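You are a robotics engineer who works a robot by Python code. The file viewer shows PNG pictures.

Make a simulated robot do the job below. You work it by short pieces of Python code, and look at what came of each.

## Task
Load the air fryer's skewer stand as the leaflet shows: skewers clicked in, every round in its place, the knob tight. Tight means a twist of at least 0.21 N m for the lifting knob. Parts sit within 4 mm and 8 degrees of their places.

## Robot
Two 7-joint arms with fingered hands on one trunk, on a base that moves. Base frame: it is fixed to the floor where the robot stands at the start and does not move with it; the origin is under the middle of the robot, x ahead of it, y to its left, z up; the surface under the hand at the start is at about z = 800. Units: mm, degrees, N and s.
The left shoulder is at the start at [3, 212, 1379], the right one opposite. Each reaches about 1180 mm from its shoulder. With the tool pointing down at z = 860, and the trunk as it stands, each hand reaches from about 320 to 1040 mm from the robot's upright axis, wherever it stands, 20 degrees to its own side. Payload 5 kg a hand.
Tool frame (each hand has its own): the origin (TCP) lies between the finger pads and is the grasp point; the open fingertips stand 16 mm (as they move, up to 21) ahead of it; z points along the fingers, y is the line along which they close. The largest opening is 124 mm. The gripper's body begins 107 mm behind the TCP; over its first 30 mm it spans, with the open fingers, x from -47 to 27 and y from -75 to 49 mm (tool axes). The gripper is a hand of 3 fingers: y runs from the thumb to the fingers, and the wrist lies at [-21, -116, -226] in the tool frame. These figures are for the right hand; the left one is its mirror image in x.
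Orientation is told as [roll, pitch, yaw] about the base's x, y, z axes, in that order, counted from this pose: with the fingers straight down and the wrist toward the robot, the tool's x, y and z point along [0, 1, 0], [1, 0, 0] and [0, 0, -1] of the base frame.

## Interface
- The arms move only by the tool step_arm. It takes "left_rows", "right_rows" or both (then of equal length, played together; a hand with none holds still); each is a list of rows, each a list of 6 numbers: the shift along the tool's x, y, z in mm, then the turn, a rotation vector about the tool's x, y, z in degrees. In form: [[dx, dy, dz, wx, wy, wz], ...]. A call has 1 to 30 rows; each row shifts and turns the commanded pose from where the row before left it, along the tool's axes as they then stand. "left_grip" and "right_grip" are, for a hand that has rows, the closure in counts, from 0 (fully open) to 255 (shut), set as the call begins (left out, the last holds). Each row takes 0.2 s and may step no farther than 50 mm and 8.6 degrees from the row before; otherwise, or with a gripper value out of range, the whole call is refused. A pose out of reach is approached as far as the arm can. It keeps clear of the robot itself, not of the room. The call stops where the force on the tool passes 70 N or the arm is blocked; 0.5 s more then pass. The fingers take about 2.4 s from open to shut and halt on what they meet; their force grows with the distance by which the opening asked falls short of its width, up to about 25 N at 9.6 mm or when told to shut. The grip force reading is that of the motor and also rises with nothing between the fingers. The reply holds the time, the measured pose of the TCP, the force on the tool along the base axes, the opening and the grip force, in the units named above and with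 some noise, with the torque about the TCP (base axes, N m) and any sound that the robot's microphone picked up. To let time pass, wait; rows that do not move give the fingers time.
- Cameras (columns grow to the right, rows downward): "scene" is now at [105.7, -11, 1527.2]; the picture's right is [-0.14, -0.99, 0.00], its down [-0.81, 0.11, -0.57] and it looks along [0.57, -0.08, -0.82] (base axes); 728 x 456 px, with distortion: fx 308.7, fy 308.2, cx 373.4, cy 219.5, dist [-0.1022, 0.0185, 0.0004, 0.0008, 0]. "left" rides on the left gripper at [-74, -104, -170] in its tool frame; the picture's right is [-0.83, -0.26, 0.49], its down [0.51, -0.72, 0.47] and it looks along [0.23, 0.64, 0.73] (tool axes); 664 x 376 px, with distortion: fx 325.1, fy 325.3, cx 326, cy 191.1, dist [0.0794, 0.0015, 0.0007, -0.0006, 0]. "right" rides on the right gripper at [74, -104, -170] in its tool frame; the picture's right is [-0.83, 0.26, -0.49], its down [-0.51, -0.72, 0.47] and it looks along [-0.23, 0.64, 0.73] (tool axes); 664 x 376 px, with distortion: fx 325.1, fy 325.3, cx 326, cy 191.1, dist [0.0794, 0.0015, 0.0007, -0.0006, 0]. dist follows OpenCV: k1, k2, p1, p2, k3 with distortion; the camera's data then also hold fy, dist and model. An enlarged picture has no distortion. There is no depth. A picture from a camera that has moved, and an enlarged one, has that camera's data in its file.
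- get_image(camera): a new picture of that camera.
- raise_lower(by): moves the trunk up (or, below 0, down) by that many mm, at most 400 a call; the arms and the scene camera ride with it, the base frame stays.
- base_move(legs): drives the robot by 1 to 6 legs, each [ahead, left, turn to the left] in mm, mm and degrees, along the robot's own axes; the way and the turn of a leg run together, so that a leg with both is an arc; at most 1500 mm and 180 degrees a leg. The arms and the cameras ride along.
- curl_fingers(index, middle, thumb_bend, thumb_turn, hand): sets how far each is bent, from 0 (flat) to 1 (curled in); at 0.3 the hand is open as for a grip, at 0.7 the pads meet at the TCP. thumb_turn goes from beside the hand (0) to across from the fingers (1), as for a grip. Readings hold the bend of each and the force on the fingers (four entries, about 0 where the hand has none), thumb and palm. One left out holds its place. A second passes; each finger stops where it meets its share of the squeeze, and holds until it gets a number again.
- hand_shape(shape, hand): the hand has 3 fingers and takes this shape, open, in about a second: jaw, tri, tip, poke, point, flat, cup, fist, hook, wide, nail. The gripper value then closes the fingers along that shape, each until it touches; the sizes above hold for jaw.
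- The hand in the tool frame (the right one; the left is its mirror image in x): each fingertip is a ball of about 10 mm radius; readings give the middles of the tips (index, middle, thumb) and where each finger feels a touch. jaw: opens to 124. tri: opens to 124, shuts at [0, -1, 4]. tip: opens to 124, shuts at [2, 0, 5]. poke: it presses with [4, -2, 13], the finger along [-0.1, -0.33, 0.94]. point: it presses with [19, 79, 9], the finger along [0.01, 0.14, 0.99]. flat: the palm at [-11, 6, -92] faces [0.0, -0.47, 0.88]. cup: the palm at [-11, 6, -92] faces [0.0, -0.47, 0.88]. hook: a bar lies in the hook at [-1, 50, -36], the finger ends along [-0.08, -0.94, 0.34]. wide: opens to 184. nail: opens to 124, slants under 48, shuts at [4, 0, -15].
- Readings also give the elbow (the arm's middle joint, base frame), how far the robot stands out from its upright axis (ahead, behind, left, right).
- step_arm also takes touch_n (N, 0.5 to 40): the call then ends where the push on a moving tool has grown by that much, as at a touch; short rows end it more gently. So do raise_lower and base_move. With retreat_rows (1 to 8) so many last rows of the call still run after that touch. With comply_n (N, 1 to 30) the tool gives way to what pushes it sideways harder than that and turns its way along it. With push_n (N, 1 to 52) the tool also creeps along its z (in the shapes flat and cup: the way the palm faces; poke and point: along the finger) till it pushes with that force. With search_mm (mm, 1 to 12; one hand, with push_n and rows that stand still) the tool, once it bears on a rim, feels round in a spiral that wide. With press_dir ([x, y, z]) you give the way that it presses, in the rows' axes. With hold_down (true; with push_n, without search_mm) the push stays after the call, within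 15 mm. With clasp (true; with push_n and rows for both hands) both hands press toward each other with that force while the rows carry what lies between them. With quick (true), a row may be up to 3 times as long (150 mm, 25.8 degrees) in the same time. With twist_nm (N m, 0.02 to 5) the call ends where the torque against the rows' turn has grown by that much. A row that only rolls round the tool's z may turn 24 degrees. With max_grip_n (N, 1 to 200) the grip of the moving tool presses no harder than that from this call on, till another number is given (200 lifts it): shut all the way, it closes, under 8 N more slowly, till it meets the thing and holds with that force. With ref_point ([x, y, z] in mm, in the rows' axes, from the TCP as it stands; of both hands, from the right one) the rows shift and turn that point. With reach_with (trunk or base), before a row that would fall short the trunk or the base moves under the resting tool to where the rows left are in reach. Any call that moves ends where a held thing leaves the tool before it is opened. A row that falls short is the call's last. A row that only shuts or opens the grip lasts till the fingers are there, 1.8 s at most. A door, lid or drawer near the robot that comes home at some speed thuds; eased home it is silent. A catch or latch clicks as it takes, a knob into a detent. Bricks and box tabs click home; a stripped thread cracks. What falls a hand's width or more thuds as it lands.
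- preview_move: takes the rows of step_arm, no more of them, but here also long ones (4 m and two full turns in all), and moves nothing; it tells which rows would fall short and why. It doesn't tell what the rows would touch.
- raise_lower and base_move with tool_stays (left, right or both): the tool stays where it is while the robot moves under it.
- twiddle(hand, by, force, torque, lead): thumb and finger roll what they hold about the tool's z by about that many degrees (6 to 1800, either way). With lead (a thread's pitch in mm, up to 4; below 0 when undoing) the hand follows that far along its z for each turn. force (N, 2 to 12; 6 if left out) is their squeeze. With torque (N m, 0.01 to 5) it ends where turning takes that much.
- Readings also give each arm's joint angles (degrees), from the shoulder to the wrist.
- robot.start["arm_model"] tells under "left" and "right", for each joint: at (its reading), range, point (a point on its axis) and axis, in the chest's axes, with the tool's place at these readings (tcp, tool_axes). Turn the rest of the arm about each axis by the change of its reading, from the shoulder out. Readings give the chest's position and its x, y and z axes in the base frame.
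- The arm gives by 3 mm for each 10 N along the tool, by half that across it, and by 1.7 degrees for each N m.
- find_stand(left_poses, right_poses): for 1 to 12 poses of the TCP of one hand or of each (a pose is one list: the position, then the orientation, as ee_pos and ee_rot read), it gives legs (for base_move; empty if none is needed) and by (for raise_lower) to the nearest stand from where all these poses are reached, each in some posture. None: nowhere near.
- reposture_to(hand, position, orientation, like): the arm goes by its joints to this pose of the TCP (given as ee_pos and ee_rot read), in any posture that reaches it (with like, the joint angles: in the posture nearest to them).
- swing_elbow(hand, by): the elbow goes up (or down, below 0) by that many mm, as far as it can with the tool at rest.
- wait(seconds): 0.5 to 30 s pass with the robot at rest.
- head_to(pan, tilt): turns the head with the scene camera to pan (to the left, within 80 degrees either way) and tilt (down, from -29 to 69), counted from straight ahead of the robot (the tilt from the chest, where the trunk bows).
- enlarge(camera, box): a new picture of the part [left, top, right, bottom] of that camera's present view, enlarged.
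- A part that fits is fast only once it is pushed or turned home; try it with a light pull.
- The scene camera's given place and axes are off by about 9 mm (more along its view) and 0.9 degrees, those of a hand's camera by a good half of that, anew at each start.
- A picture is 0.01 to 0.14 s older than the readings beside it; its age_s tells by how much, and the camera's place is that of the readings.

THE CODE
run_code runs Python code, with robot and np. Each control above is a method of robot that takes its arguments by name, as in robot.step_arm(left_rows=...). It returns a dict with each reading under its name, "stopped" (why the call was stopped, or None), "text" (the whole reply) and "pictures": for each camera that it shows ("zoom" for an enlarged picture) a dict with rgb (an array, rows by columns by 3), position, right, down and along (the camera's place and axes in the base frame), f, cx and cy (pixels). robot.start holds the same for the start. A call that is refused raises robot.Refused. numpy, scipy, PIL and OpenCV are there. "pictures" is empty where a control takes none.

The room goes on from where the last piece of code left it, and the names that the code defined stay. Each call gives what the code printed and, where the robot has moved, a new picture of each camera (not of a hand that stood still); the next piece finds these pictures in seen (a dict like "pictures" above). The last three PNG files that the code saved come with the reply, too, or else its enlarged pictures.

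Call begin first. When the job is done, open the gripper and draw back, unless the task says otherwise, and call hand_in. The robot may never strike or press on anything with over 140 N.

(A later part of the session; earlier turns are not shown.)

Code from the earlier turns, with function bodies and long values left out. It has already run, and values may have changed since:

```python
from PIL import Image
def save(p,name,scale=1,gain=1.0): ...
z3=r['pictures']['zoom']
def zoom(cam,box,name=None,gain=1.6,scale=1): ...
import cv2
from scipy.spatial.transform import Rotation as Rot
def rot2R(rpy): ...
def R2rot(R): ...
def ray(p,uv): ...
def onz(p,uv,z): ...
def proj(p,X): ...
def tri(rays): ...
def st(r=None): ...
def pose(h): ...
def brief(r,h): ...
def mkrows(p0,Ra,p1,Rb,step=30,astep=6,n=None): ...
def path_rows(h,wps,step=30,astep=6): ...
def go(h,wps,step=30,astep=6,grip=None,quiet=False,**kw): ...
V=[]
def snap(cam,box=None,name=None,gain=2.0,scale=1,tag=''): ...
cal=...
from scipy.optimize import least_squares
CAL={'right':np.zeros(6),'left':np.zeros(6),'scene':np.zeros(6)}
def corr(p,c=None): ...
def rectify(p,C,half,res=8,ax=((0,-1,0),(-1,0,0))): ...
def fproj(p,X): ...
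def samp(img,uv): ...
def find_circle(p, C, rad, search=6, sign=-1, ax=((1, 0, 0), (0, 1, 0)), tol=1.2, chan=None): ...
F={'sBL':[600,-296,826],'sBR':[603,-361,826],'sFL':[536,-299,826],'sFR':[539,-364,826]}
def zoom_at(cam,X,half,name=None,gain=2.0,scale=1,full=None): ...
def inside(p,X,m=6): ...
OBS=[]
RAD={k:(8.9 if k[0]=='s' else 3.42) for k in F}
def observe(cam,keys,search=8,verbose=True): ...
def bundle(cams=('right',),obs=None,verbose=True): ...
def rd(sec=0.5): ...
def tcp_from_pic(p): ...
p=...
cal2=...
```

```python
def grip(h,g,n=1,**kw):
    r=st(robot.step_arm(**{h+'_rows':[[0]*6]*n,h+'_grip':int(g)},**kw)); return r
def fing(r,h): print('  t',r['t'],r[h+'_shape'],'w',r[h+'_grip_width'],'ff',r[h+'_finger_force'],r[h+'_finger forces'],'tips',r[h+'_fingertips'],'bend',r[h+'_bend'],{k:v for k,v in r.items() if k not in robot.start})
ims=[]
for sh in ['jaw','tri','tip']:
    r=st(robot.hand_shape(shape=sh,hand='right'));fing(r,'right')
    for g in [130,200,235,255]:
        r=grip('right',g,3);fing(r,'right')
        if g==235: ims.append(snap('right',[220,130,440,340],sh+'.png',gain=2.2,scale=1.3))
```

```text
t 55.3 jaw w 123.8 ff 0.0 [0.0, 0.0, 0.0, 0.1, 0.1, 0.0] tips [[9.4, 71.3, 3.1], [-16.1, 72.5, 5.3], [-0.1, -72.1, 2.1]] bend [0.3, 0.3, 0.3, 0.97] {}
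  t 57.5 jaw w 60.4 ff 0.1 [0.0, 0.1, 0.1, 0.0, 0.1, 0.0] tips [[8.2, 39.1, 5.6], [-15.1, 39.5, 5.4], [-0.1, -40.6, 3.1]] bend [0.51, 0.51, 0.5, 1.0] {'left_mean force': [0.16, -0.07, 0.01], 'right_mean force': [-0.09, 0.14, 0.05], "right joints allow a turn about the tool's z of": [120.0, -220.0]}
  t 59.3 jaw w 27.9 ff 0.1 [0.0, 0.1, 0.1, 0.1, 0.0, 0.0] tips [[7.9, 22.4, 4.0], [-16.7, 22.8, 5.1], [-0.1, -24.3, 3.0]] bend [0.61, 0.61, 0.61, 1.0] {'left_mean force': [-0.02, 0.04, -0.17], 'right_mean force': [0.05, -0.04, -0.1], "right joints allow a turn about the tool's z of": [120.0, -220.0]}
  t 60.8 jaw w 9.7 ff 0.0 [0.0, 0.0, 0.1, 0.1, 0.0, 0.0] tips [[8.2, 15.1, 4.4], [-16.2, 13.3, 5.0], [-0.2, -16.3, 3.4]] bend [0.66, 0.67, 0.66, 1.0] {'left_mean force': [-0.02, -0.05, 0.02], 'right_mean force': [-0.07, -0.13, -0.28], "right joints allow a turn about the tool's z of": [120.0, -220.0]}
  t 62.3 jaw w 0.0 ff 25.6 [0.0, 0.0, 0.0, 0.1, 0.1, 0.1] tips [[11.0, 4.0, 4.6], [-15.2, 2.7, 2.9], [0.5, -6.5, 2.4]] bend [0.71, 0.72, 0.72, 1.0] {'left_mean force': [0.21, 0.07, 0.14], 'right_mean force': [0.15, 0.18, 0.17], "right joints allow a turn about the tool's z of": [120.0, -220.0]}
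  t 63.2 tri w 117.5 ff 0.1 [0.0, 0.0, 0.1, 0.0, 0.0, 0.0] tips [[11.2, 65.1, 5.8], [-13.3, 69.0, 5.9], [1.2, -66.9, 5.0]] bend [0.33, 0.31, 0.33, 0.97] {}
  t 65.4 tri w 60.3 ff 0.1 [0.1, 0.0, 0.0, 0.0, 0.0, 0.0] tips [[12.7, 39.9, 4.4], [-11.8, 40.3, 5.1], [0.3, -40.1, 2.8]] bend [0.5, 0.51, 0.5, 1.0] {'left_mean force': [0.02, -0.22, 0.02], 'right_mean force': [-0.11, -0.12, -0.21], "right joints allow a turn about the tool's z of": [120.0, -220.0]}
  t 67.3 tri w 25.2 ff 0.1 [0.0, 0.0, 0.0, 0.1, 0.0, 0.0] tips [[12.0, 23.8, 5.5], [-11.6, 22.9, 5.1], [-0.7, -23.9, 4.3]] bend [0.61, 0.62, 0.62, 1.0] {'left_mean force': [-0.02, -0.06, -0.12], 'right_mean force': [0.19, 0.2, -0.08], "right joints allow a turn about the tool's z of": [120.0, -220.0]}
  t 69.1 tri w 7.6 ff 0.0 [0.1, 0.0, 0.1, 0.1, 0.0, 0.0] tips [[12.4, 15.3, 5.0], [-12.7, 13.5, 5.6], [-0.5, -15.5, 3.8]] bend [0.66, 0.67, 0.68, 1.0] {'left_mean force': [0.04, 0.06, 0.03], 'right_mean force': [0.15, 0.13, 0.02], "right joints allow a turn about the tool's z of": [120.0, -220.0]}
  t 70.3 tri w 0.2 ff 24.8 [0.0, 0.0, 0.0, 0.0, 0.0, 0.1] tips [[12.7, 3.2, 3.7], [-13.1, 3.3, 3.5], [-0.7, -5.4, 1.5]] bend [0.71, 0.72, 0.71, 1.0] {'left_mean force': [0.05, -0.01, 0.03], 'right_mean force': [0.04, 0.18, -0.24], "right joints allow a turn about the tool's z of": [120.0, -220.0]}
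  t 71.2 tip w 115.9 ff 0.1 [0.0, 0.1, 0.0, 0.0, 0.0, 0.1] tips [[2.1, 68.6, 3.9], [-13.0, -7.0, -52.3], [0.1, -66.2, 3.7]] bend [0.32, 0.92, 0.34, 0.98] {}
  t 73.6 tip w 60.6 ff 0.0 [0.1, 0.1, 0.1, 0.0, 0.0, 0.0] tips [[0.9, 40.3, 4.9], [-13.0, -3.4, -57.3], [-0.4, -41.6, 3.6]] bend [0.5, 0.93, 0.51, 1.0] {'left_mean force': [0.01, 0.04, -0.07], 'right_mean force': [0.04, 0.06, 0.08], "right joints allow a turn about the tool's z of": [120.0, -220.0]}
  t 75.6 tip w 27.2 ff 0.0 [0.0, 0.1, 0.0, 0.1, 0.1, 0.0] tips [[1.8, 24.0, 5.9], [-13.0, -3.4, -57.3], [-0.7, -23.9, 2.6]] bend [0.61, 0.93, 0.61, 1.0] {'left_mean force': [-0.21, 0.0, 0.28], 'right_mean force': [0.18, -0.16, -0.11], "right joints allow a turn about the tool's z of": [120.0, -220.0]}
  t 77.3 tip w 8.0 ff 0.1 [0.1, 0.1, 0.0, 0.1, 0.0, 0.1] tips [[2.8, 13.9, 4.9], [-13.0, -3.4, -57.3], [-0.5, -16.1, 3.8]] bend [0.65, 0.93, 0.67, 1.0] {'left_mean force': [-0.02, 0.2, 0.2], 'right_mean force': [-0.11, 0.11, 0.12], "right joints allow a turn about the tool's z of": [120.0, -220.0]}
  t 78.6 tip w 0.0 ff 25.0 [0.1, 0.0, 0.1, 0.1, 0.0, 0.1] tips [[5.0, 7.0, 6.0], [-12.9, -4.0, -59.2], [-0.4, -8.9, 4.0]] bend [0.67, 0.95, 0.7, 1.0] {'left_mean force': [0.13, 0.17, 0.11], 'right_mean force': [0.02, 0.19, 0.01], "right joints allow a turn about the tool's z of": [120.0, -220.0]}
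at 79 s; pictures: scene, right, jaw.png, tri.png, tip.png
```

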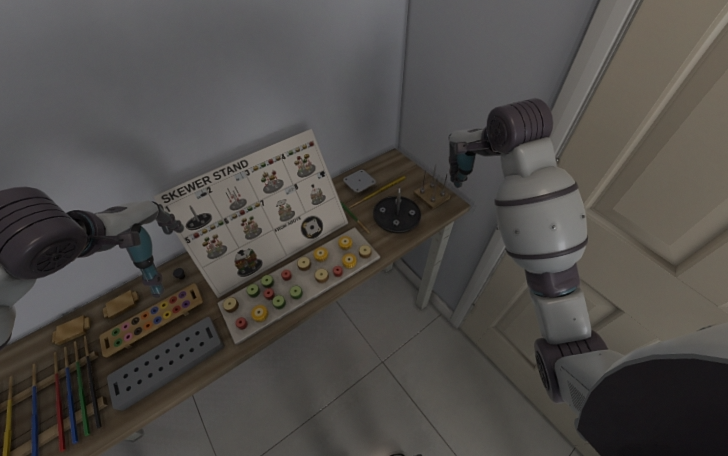

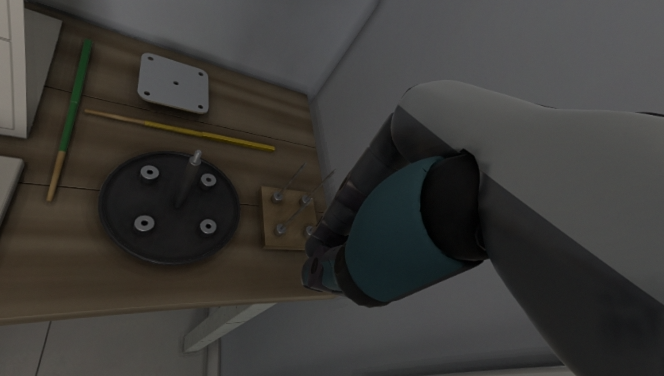

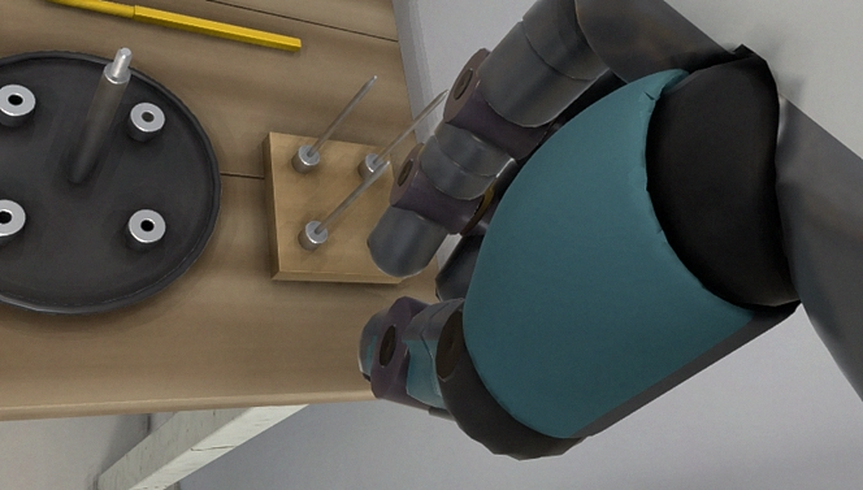

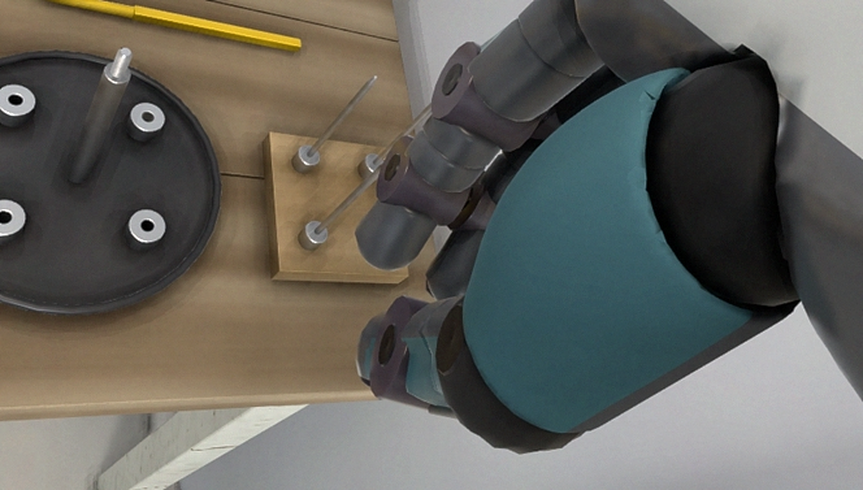

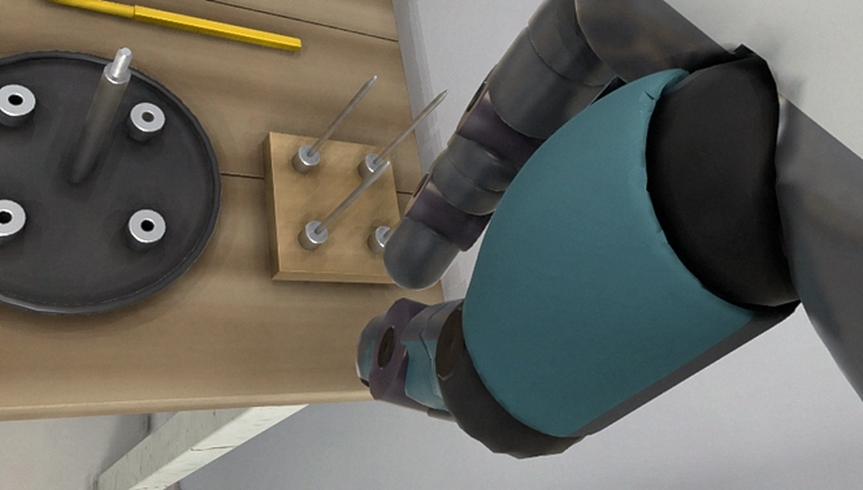

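```python
def sq(c,a,yaw):
    Rz=Rot.from_euler('z',yaw,degrees=True).as_matrix()
    return {k:np.array(c)+Rz@np.array([sx*a/2,sy*a/2,0]) for k,(sx,sy) in dict(BL=(1,1),BR=(1,-1),FL=(-1,1),FR=(-1,-1)).items()}
def pert(q,e,piv):
    Rm=Rot.from_rotvec(np.radians(e[3:])).as_matrix();q=dict(q)
    q['position']=piv+Rm@(q['position']-piv)+e[:3]
    for k in('right','down','along'):q[k]=Rm@q[k]
    return q
def bundle2():
    obs=[o for o in OBS if o[1]['cam']=='right'];views=sorted({tuple(o[1]['position']) for o in obs})
    def model(x):
        M={'s'+k:v for k,v in sq(x[6:9],x[9],x[10]).items()};M.update({'p'+k:v for k,v in sq(x[11:14],x[9],x[14]).items()});M['pC']=x[11:14];return M
    def res(x,pr=True):
        M=model(x);out=[]
        for k,p,uv in obs:
            i=views.index(tuple(p['position']));q=corr(p,x[:6]);q=pert(q,x[15+6*i:21+6*i],q['position'])
            out.append((fproj(q,M[k])[0]-uv)/p['f']*np.linalg.norm(M[k]-q['position'])/0.06)
        out=np.concatenate(out)
        if not pr:return out*.06
        return np.concatenate([out,x[:6]/[3,3,3,.4,.4,.4],(x[15:].reshape(-1,6)/[.8,.8,.8,.15,.15,.15]).ravel()])
    x0=np.concatenate([CAL['right'],[568,-329,825,65,2.5,752,-310,824,2.5],np.zeros(6*len(views))])
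    s=least_squares(res,x0,loss='soft_l1',f_scale=2)
    sd=np.sqrt(np.diag(np.linalg.inv(s.jac.T@s.jac)))
    print(s.x[:15]);print(sd[:15]);print('rms',res(s.x,False).std());print(s.x[15:].reshape(-1,6))
    return s.x,model(s.x)
xb,M=bundle2()
CAL['right']=xb[:6].copy();F.update(M);print(F)
for c in [([480,-100,960],[0,-40,-50]),([450,-120,980],[0,-45,-60])]:
    print(robot.preview_move(left_rows=path_rows('left',[([500,150,1020],[0,-10,-35]),c],step=100,astep=20))['text'])
```

```text
[   2.53    1.83    1.38   -0.03    0.53   -0.07  568.6  -330.08  824.33   64.9     2.74  751.56 -310.57  825.27    2.39]
[1.07 1.19 1.63 0.12 0.13 0.15 0.97 0.93 1.78 0.37 0.21 1.76 1.35 1.79 0.21]
rms 0.012708848805952182
[[-0.26  0.23 -0.64 -0.02 -0.01 -0.  ]
 [ 0.01 -0.43 -0.16  0.02 -0.02  0.03]
 [-0.32 -0.09  0.56 -0.09  0.   -0.05]
 [ 0.47 -0.38 -0.61 -0.04  0.05  0.01]
 [-0.53  0.23  1.69  0.01  0.07  0.03]
 [ 1.04  0.46 -1.02  0.04 -0.03 -0.06]
 [-1.09  0.7   1.18  0.07 -0.02  0.03]
 [ 0.37 -0.15  0.1  -0.04 -0.09 -0.01]
 [ 0.3  -0.56 -0.59 -0.09  0.01  0.  ]]
{'sBL': array([ 599.46, -296.12,  824.33]), 'sBR': array([ 602.56, -360.94,  824.33]), 'sFL': array([ 534.63, -299.22,  824.33]), 'sFR': array([ 537.74, -364.05,  824.33]), 'pBL': array([ 782.63, -276.79,  825.27]), 'pBR': array([ 785.33, -341.63,  825.27]), 'pFL': array([ 717.78, -279.5 ,  825.27]), 'pFR': array([ 720.49, -344.34,  825.27]), 'pC': array([ 751.56, -310.57,  825.27])}
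left hand would fall short: row 2, 3 (row 2: joint 4 at its end (1 is at the shoulder); short by 33.0 mm and 4.0 degrees; another posture of the arm reaches the last pose; with reach_with the robot looks for a place from which the rows are in reach)
left fingertips at the last pose, as now bent (base frame): [[511.0, -148.0, 1002.0], [530.0, -133.0, 1001.0], [446.0, -58.0, 912.0]]
left hand would fall short: row 2, 3 (row 2: joint 4 at its end (1 is at the shoulder); short by 33.0 mm and 4.0 degrees; another posture of the arm reaches the last pose; with reach_with the robot looks for a place from which the rows are in reach)
left fingertips at the last pose, as now bent (base frame): [[470.0, -169.0, 1027.0], [492.0, -157.0, 1026.0], [426.0, -76.0, 927.0]]
at 82 s; pictures: scene
```

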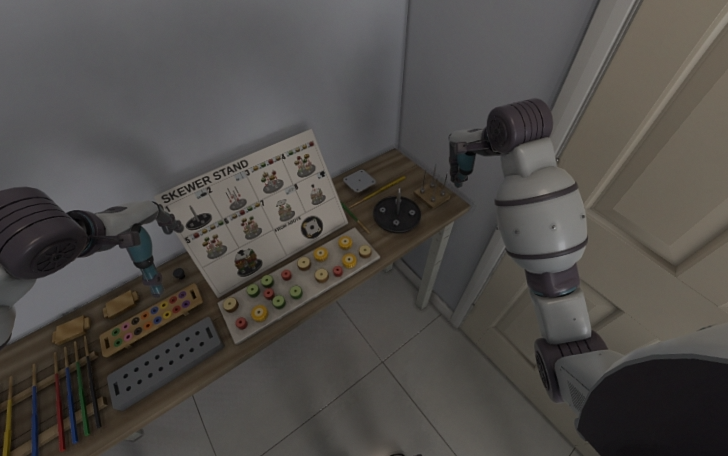

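```python
wp=[([570,50,1010],[0,-10,-40]),([480,-100,970],[0,-40,-52])]
t=robot.preview_move(left_rows=path_rows('left',wp,step=50,astep=8))['text'];print(t)
if 'every row is in reach' in t:
    r=go('left',wp,grip=200); rd(2)
    snap('left',name='a.png',scale=1.5)
```

```text
every row is in reach
left fingertips at the last pose, as now bent (base frame): [[509.0, -149.0, 1012.0], [529.0, -134.0, 1011.0], [448.0, -57.0, 922.0]]
t=87.2 stop=None pos=[480.9, -98.6, 969.3] rot=[0.1, -39.8, -51.7] F=[-0.4, 0.2, -0.1] T=[-0.01, 0.01, 0.0] w=27.9 ff=0.1 elbow=[243.0, 510.6, 956.4]
   extra {"left joints allow a turn about the tool's z of": [110.0, -40.0]}
at 90 s; pictures: scene, left, a.png
```

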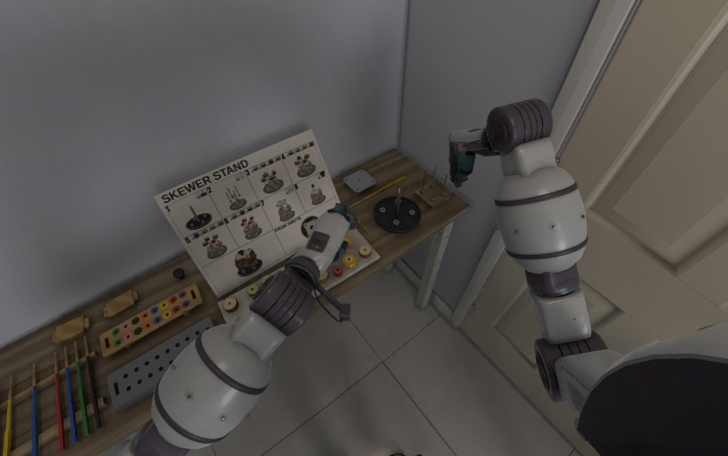

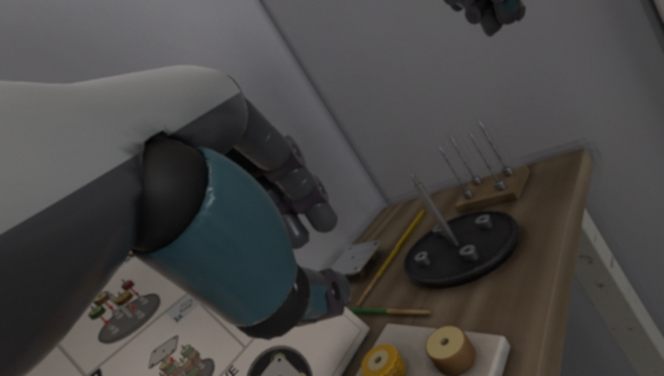

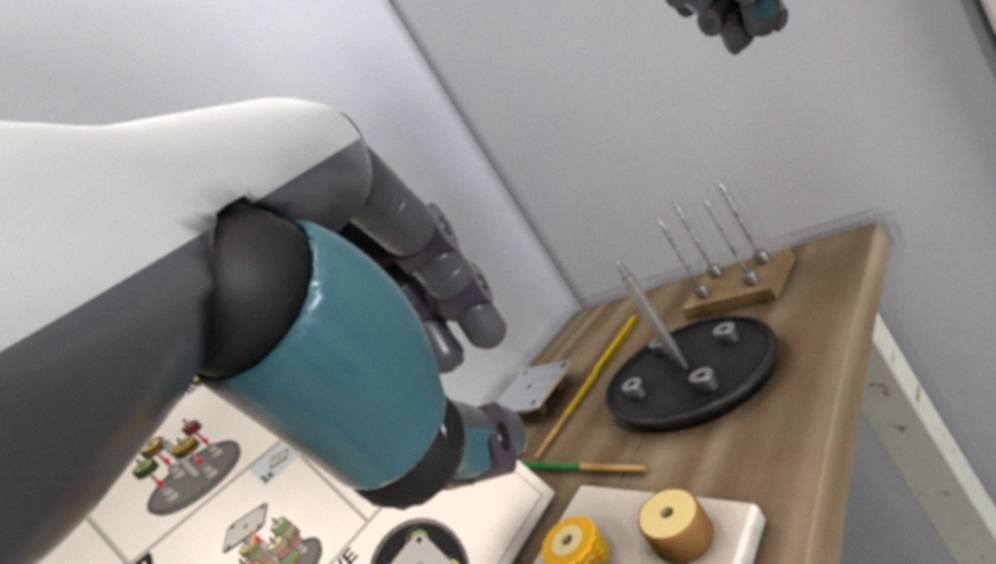

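```python
def virt(p,X,half,W=900,H=700,up=(0,0,1)):
    # virtual upright view from p's centre looking at X; half = half height in mm at X
    o=np.array(p['position']);a=np.array(X,float)-o;d=np.linalg.norm(a);a/=d
    r=np.cross(a,up);r/=np.linalg.norm(r);dn=np.cross(a,r);f=H/2/half*d
    u,v=np.meshgrid(np.arange(W)-W/2,np.arange(H)-H/2)
    P=o+100*(a+u[...,None]/f*r+v[...,None]/f*dn)
    uv=fproj(p,P.reshape(-1,3)).reshape(H,W,2).astype(np.float32)
    img=cv2.remap(p['rgb'],uv[...,0],uv[...,1],cv2.INTER_CUBIC)
    return dict(rgb=img,position=o,right=r,down=dn,along=a,f=f,cx=W/2,cy=H/2)
def show(p,name,gain=2.0,marks=(),lines=(),grid=False):
    a=np.ascontiguousarray(np.clip(p['rgb'].astype(float)*gain,0,255).astype(np.uint8))
    for m in marks:
        u,v=fproj(p,m)[0]
        cv2.drawMarker(a,(int(round(u)),int(round(v))),(255,0,0),cv2.MARKER_CROSS,11,1)
    for L in lines:
        uv=fproj(p,np.array(L));cv2.polylines(a,[np.round(uv*16).astype(np.int32)],False,(0,255,0),1,cv2.LINE_AA,4)
    if name: Image.fromarray(a).save(name)
    return a
def circ(C,r,n=48,ax=((1,0,0),(0,1,0))):
    t=np.linspace(0,2*np.pi,n+1);return np.array(C)+r*(np.cos(t)[:,None]*np.array(ax[0])+np.sin(t)[:,None]*np.array(ax[1]))
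def reg(cam,keys,search=10,prior=(1,1,1,.15,.15,.15),minin=0.7,verbose=True,update=False):
    # returns camera-frame correction that makes the features fit
    full=snap(cam);ob=[]
    for k in keys:
        if not inside(corr(full),F[k]): continue
        z=zoom_at(cam,F[k],RAD[k]+search+4,full=full)
        if z is None: continue
        q=corr(z)
        try: C,rad,inl=find_circle(q,F[k],RAD[k],search=search,sign=-1 if k[0]=='s' else 1)
        except Exception as e: continue
        if verbose: print('  ',k,C-F[k],round(rad,2),round(inl,2))
        if inl>minin and abs(rad/RAD[k]-1)<0.12: ob.append((k,z,fproj(q,C)[0]))
    c0=CAL[cam].copy()
    def res(c): return np.concatenate([(fproj(corr(z,c),F[k])[0]-uv)/z['f']*np.linalg.norm(F[k]-z['position'])/0.06 for k,z,uv in ob]+[(c-c0)/np.array(prior)])
    s=least_squares(res,c0,loss='soft_l1',f_scale=2)
    if verbose: print('  reg',cam,[o[0] for o in ob],s.x,'res',(s.fun[:-6]*.06))
    if update: CAL[cam]=s.x
    return s.x
cl=reg('left',list(F),search=14,prior=(3,3,3,.4,.4,.4),update=True,minin=.6)
pl1=virt(corr(zoom_at('left',[568,-330,870],85)),[568,-330,860],80);show(pl1,'a.png',marks=[F[k] for k in F])
pl2=virt(corr(zoom_at('left',[568,-472,870],75)),[568,-472,865],80);show(pl2,'b.png')
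pl3=virt(corr(zoom_at('left',F['pC'],50)),F['pC'],45);show(pl3,'c.png',marks=[F[k] for k in F])
```

```text
sBL [-0.4  -6.02  0.  ] 9.23 0.85
   sBR [-0.73 -7.62  0.  ] 9.4 0.47
   sFL [-1.97 -6.11  0.  ] 9.26 0.81
   sFR [-2.03 -7.8   0.  ] 9.28 0.81
   pBL [ 14.28 -12.14   0.  ] 3.54 0.26
   pBR [ 3.63 -6.99  0.  ] 3.58 0.92
   pFL [ 2.37 -5.61  0.  ] 3.6 0.88
   pFR [ 2.31 -7.19  0.  ] 3.59 0.92
   pC [ 2.98 -6.34  0.  ] 3.59 0.83
  reg left ['sBL', 'sFL', 'sFR', 'pBR', 'pFL', 'pFR', 'pC'] [ 0.29  5.38  7.49  0.01 -0.12  0.03] res [ 0.01  0.    0.   -0.01 -0.02  0.01  0.01 -0.03  0.    0.02  0.02  0.01 -0.03  0.01]
at 102 s; pictures: a.png, b.png, c.png
```

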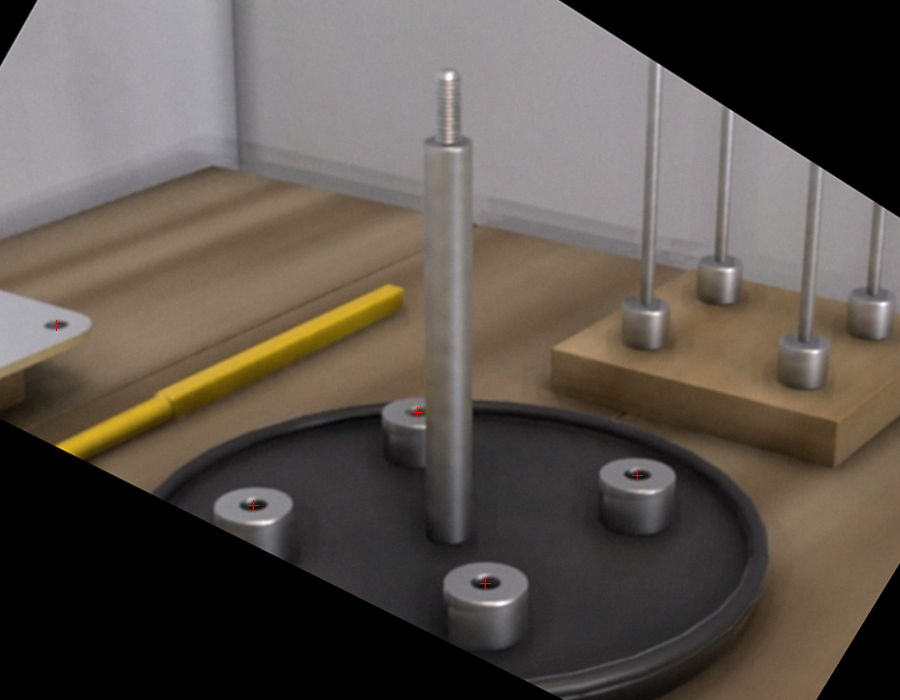

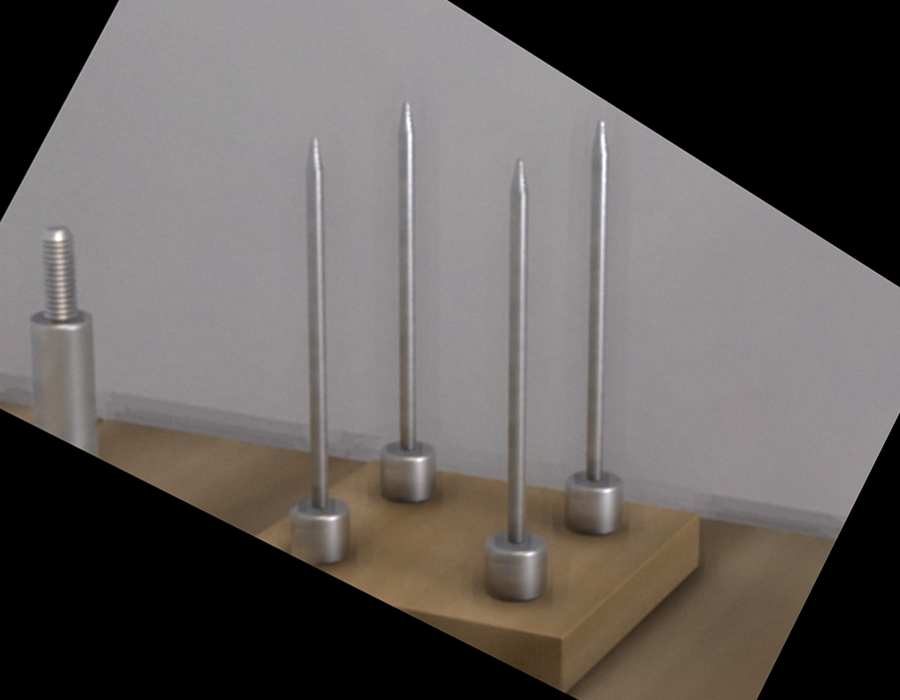

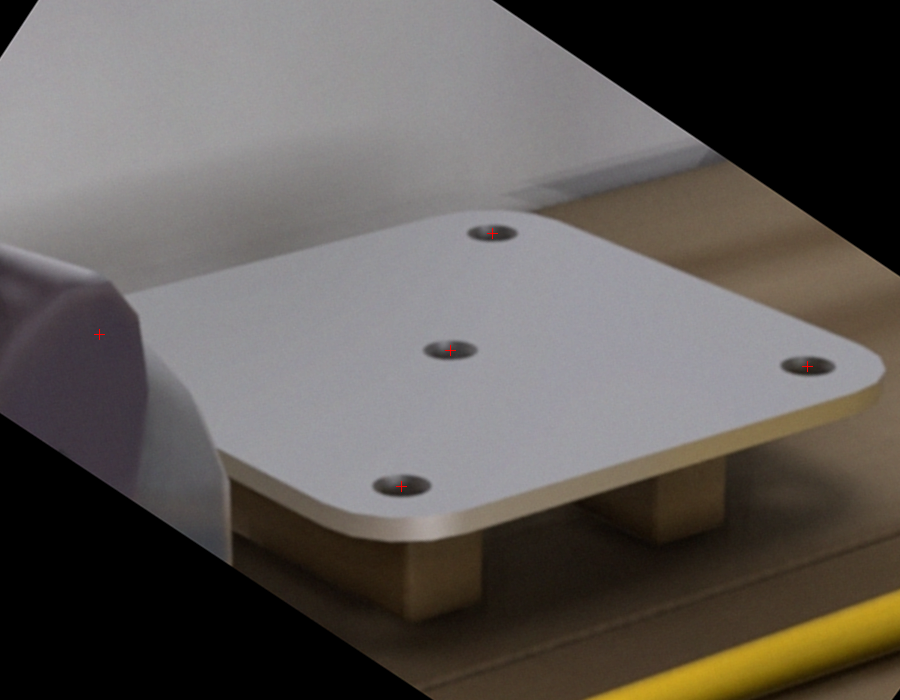

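```python
cr=reg('right',list(F),search=4)
pr2=virt(corr(zoom_at('right',[568,-472,870],60),cr),[568,-472,870],70);show(pr2,'a.png')
pr1=virt(corr(zoom_at('right',[568,-330,880],60),cr),[568,-330,880],70);show(pr1,'b.png')
def on_axis(p,uv,xy):
    X,e=tri([ray(p,uv),(np.array([xy[0],xy[1],800.]),np.array([0,0,1.]))]);return X[2],e[0]*2
C0=np.mean([F[k] for k in F if k[0]=='s'],0)
for n,uv in [('top',(449,71)),('shoulder',(448,142)),('foot',(448,533))]: print(n,on_axis(pl1,uv,C0))
```

```text
sBL [ 0.57 -0.12  0.  ] 8.98 1.0
   sBR [ 0.54 -0.19  0.  ] 8.97 0.97
   sFL [ 0.52 -0.11  0.  ] 8.96 1.0
   sFR [ 0.51 -0.22  0.  ] 8.95 1.0
   pBL [ 0.87 -0.08  0.  ] 3.56 0.88
   pBR [ 0.78 -0.17  0.  ] 3.55 0.89
   pFL [ 0.82 -0.07  0.  ] 3.55 0.97
   pFR [ 0.74 -0.17  0.  ] 3.54 0.97
   pC [ 0.77 -0.14  0.  ] 3.54 0.92
  reg right ['sBL', 'sBR', 'sFL', 'sFR', 'pBL', 'pBR', 'pFL', 'pFR', 'pC'] [ 1.88  2.31  1.45 -0.02  0.58 -0.1 ] res [-0.01 -0.03  0.01 -0.03  0.01  0.02 -0.02  0.02  0.    0.   -0.   -0.02  0.02  0.05 -0.    0.01 -0.01 -0.02]
top (np.float64(924.9766713234889), 0.20706905521784816)
shoulder (np.float64(909.0758139677165), 0.015394718783518915)
foot (np.float64(812.8834315729057), 0.051981698382149825)
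at 112 s; pictures: a.png, b.png
```

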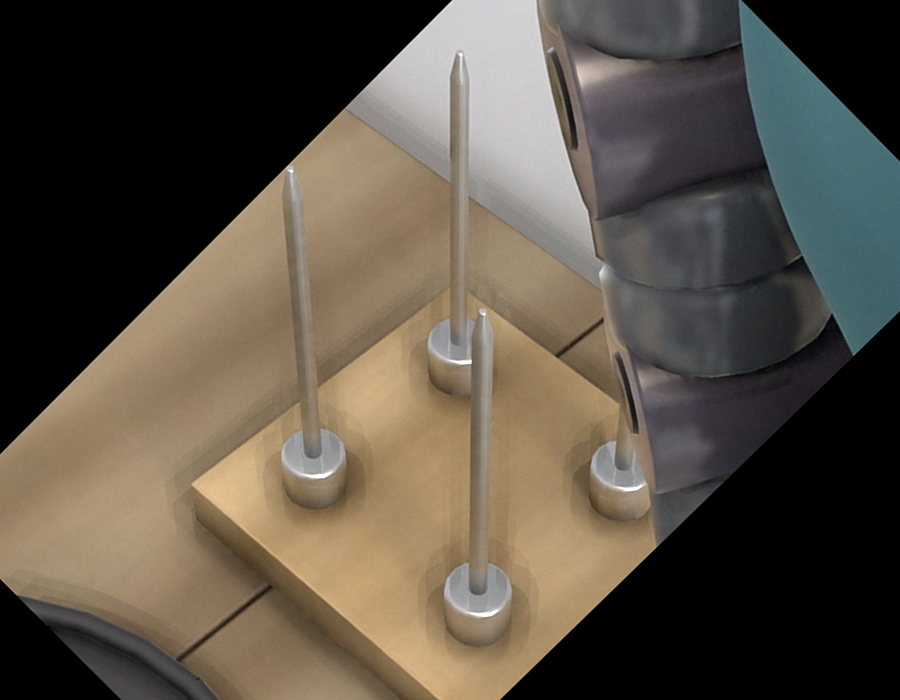

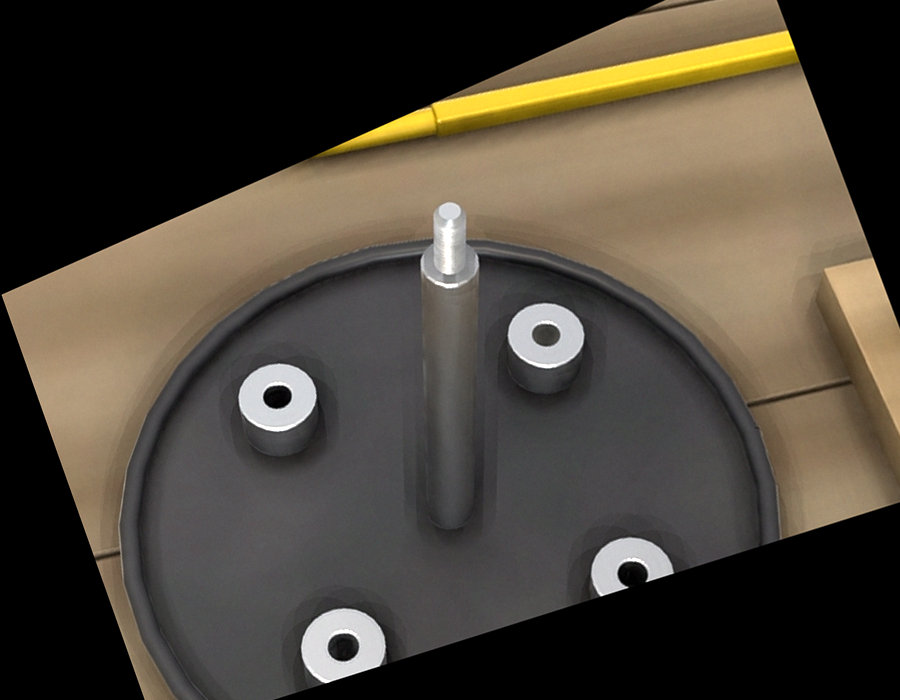

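```python
K={}
for k,ul,ur,tl,tr in [('BL',(320,505),(313,453),(315,137),(290,167)),('BR',(408,448),(457,342),(407,100),(460,51)),('FL',(516,540),(478,590),(519,158),(483,311)),('FR',(594,478),(622,465),(602,120),(604,267))]:
    c,e=tri([ray(pl2,ul),ray(pr2,ur)]);t,e2=tri([ray(pl2,tl),ray(pr2,tr)]);K[k]=c
    print(k,c,np.round(e,2),t,np.round(e2,2),t-c)
print('block corner top',tri([ray(pl1,(553,348)),ray(pr2,(192,484))]),'bottom',tri([ray(pl1,(552,385)),ray(pr2,(195,517))]))
print('post top',tri([ray(pl1,(449,71)),ray(pr1,(450,211))]),tri([ray(pl1,(448,142)),ray(pr1,(450,265))]))
d=np.linalg.norm(K['FL']-pl2['position'])/pl2['f'];print('collar dia',(547-485)*d,'rod',(524-508)*d, 'collar h',(600-548)*d/np.cos(np.radians(22)))
print('wall/table corner',tri([ray(snap('left') and corr(V[-1]),(588,148)),ray(z3,(620,383))]))
```

```text
BL [ 592.24 -453.9   828.83] [0.13 0.13] [ 592.64 -454.53  915.44] [0.14 0.14] [ 0.4  -0.62 86.62]
BR [ 593.85 -498.11  828.93] [0.03 0.03] [ 594.23 -499.06  915.78] [0.05 0.05] [ 0.39 -0.95 86.85]
FL [ 542.35 -455.83  828.79] [0.2 0.2] [ 542.79 -456.38  915.52] [0.09 0.09] [ 0.45 -0.55 86.73]
FR [ 544.41 -500.6   828.82] [0.04 0.04] [ 532.26 -475.33  921.31] [0.14 0.14] [-12.15  25.28  92.49]
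block corner top (array([ 611.21, -434.41,  816.46]), [0.08428573003585635, 0.08428573003569538]) bottom (array([ 610.68, -433.53,  805.31]), [0.08028597735106989, 0.08028597735092124])
post top (array([ 568.55, -330.19,  925.02]), [0.1181788128192697, 0.11817881281939378]) (array([ 568.33, -329.97,  909.06]), [0.1783957597431732, 0.17839575974319782])
collar dia 13.848034563276798 rod 3.573686338910141 collar h 12.526620846827244
wall/table corner (array([ 460.94, -549.67,  804.5 ]), [2.686360329432268, 2.686360329431989])
at 114 s; pictures: none, as the robot has not moved
```

```python
K['FR']=np.array([544.4,-500.6,828.8])
st(robot.hand_shape(shape='tri',hand='right'))
r=grip('right',225,2);fing(r,'right')
r=go('right',[([400,-350,1000],[0,0,0]),([400,-350,880],[0,0,0])]);rd(1.5)
def handview(name,plane='yz',h='right',cam='left',lo=-140,hi=30,gain=2.2):
    p,R=pose(h);c=p+R@np.array([0,0,(lo+hi)/2])
    z=corr(zoom_at(cam,c,(hi-lo)/2*1.1));v=virt(z,c,(hi-lo)/2*1.1,W=800,H=800)
    a=np.array([0,1,0]) if plane=='yz' else np.array([1,0,0]);L=[]
    img=show(v,None,gain)
    for s in range(-80,81,20):
        for zz in range(-140,21,20):
            u=fproj(v,p+R@(a*s+np.array([0,0,zz])))[0]
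            cv2.circle(img,(int(u[0]),int(u[1])),2 if s else 3,(255,0,0) if s==0 or zz==0 else (0,200,0),-1)
    for t in st()[h+'_fingertips']:
        u=fproj(v,p+R@np.array(t))[0];cv2.circle(img,(int(u[0]),int(u[1])),int(10*v['f']/np.linalg.norm(p-v['position'])),(255,255,0),1)
    Image.fromarray(img).save(name)
handview('a.png')
r=go('right',[([400,-350,880],[0,0,-75])]);rd(1.5)
handview('b.png','xz')
```

```text
t 119.8 tri w 16.4 ff 0.0 [0.0, 0.0, 0.1, 0.0, 0.0, 0.0] tips [[11.8, 15.9, 5.8], [-12.0, 15.8, 4.1], [0.4, -18.2, 3.7]] bend [0.66, 0.66, 0.64, 1.0] {'left_mean force': [-0.07, 0.11, 0.03], 'right_mean force': [-0.06, 0.11, -0.02], "right joints allow a turn about the tool's z of": [100.0, -220.0]}
t=122.1 stop=None pos=[400.3, -350.8, 880.0] rot=[0.0, -0.3, -0.1] F=[0.1, 0.0, -0.1] T=[0.03, 0.04, 0.0] w=16.4 ff=0.1 elbow=[-105.3, -242.6, 942.2]
   extra {"right joints allow a turn about the tool's z of": [150.0, -200.0]}
t=126.6 stop=None pos=[400.8, -350.3, 878.6] rot=[-0.1, -0.3, -74.9] F=[-0.8, -0.1, -0.3] T=[0.0, 0.01, 0.03] w=16.4 ff=0.1 elbow=[-44.6, -170.0, 915.0]
   extra {"right joints allow a turn about the tool's z of": [80.0, -270.0]}
at 128 s; pictures: scene, right, a.png, b.png
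```

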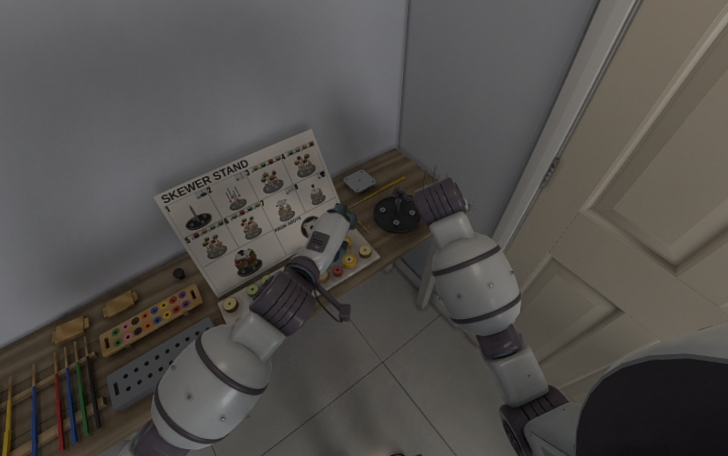

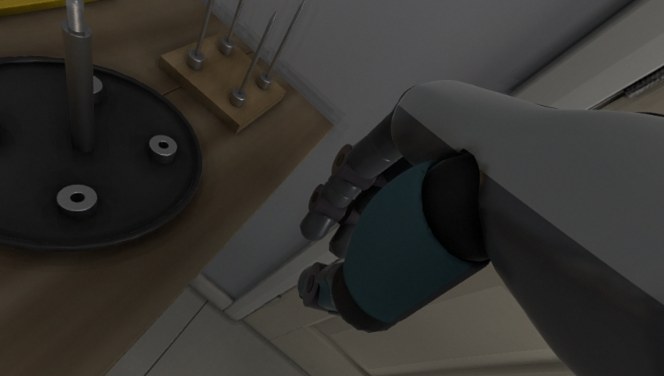

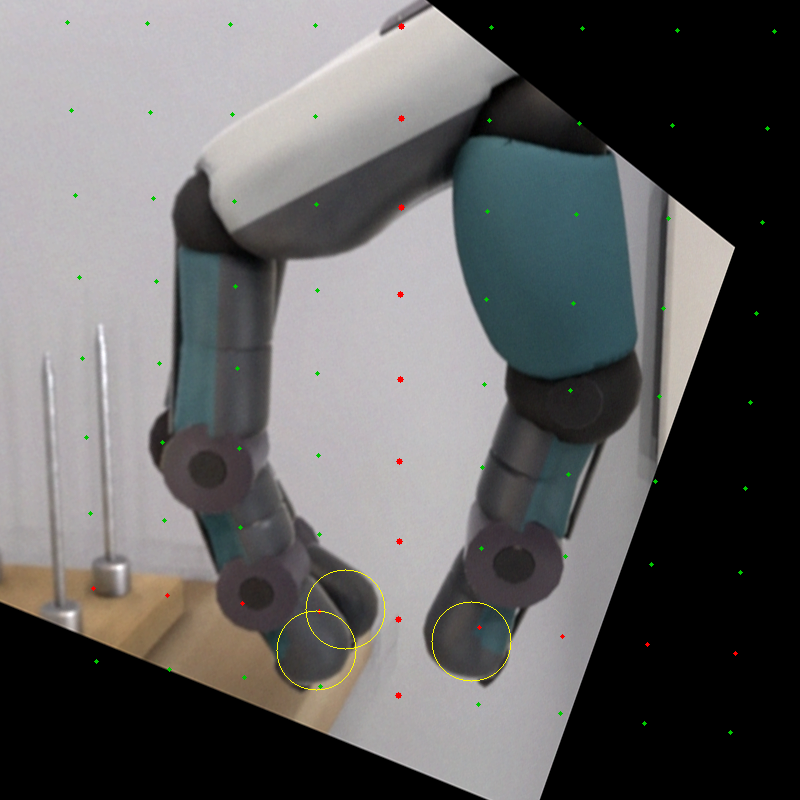

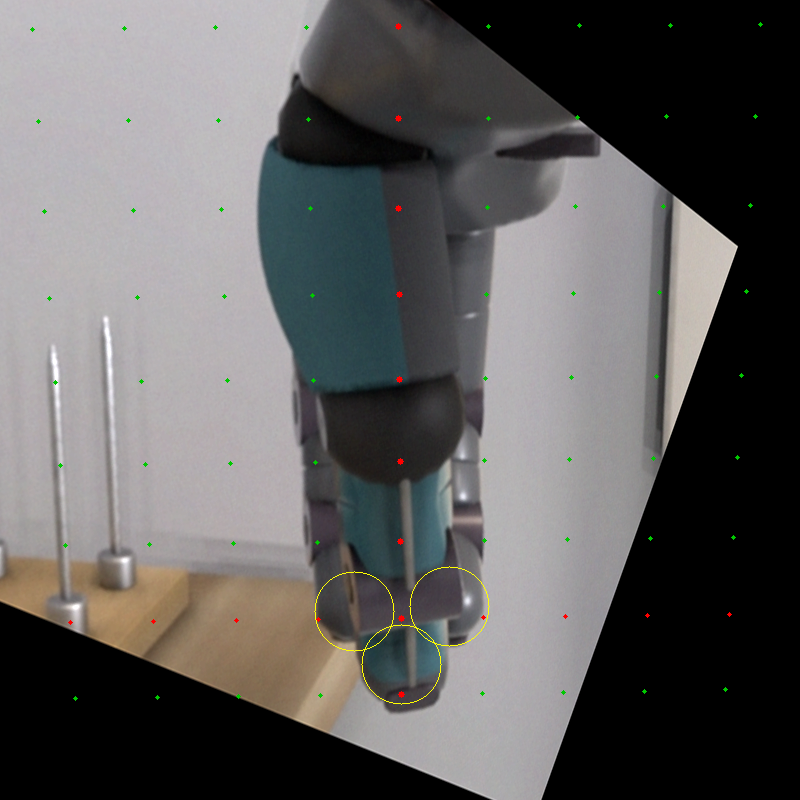

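```python
r=go('right',[([400,-350,1000],[0,0,-40]),([480,-380,1000],[0,-15,-30])]);rd(2)
cr=reg('right',list(F),search=4,verbose=False);cl=reg('left',list(F),search=6,minin=.6,verbose=False,update=True);print(cr,cl)
Xc=[845,-545,830]
wr=virt(corr(zoom_at('right',Xc,90),cr),Xc,70);show(wr,'a.png',2.5)
wl=virt(corr(zoom_at('left',Xc,90)),Xc,70);show(wl,'b.png',2.5)
Xc=[462,-552,805]
wl2=virt(corr(zoom_at('left',Xc,60)),Xc,50);show(wl2,'c.png',2.5);
```

```text
t=130.5 stop=None pos=[480.5, -379.9, 1000.2] rot=[-0.1, -14.5, -30.1] F=[0.0, 0.1, -0.6] T=[0.03, -0.01, 0.0] w=16.4 ff=0.1 elbow=[-49.5, -266.3, 954.1]
   extra {"right joints allow a turn about the tool's z of": [110.0, -230.0]}
[ 3.18  2.13  0.8   0.06  0.6  -0.05] [ 0.44  5.41  7.62  0.01 -0.13  0.01]
at 132 s; pictures: scene, right, a.png, b.png, c.png
```

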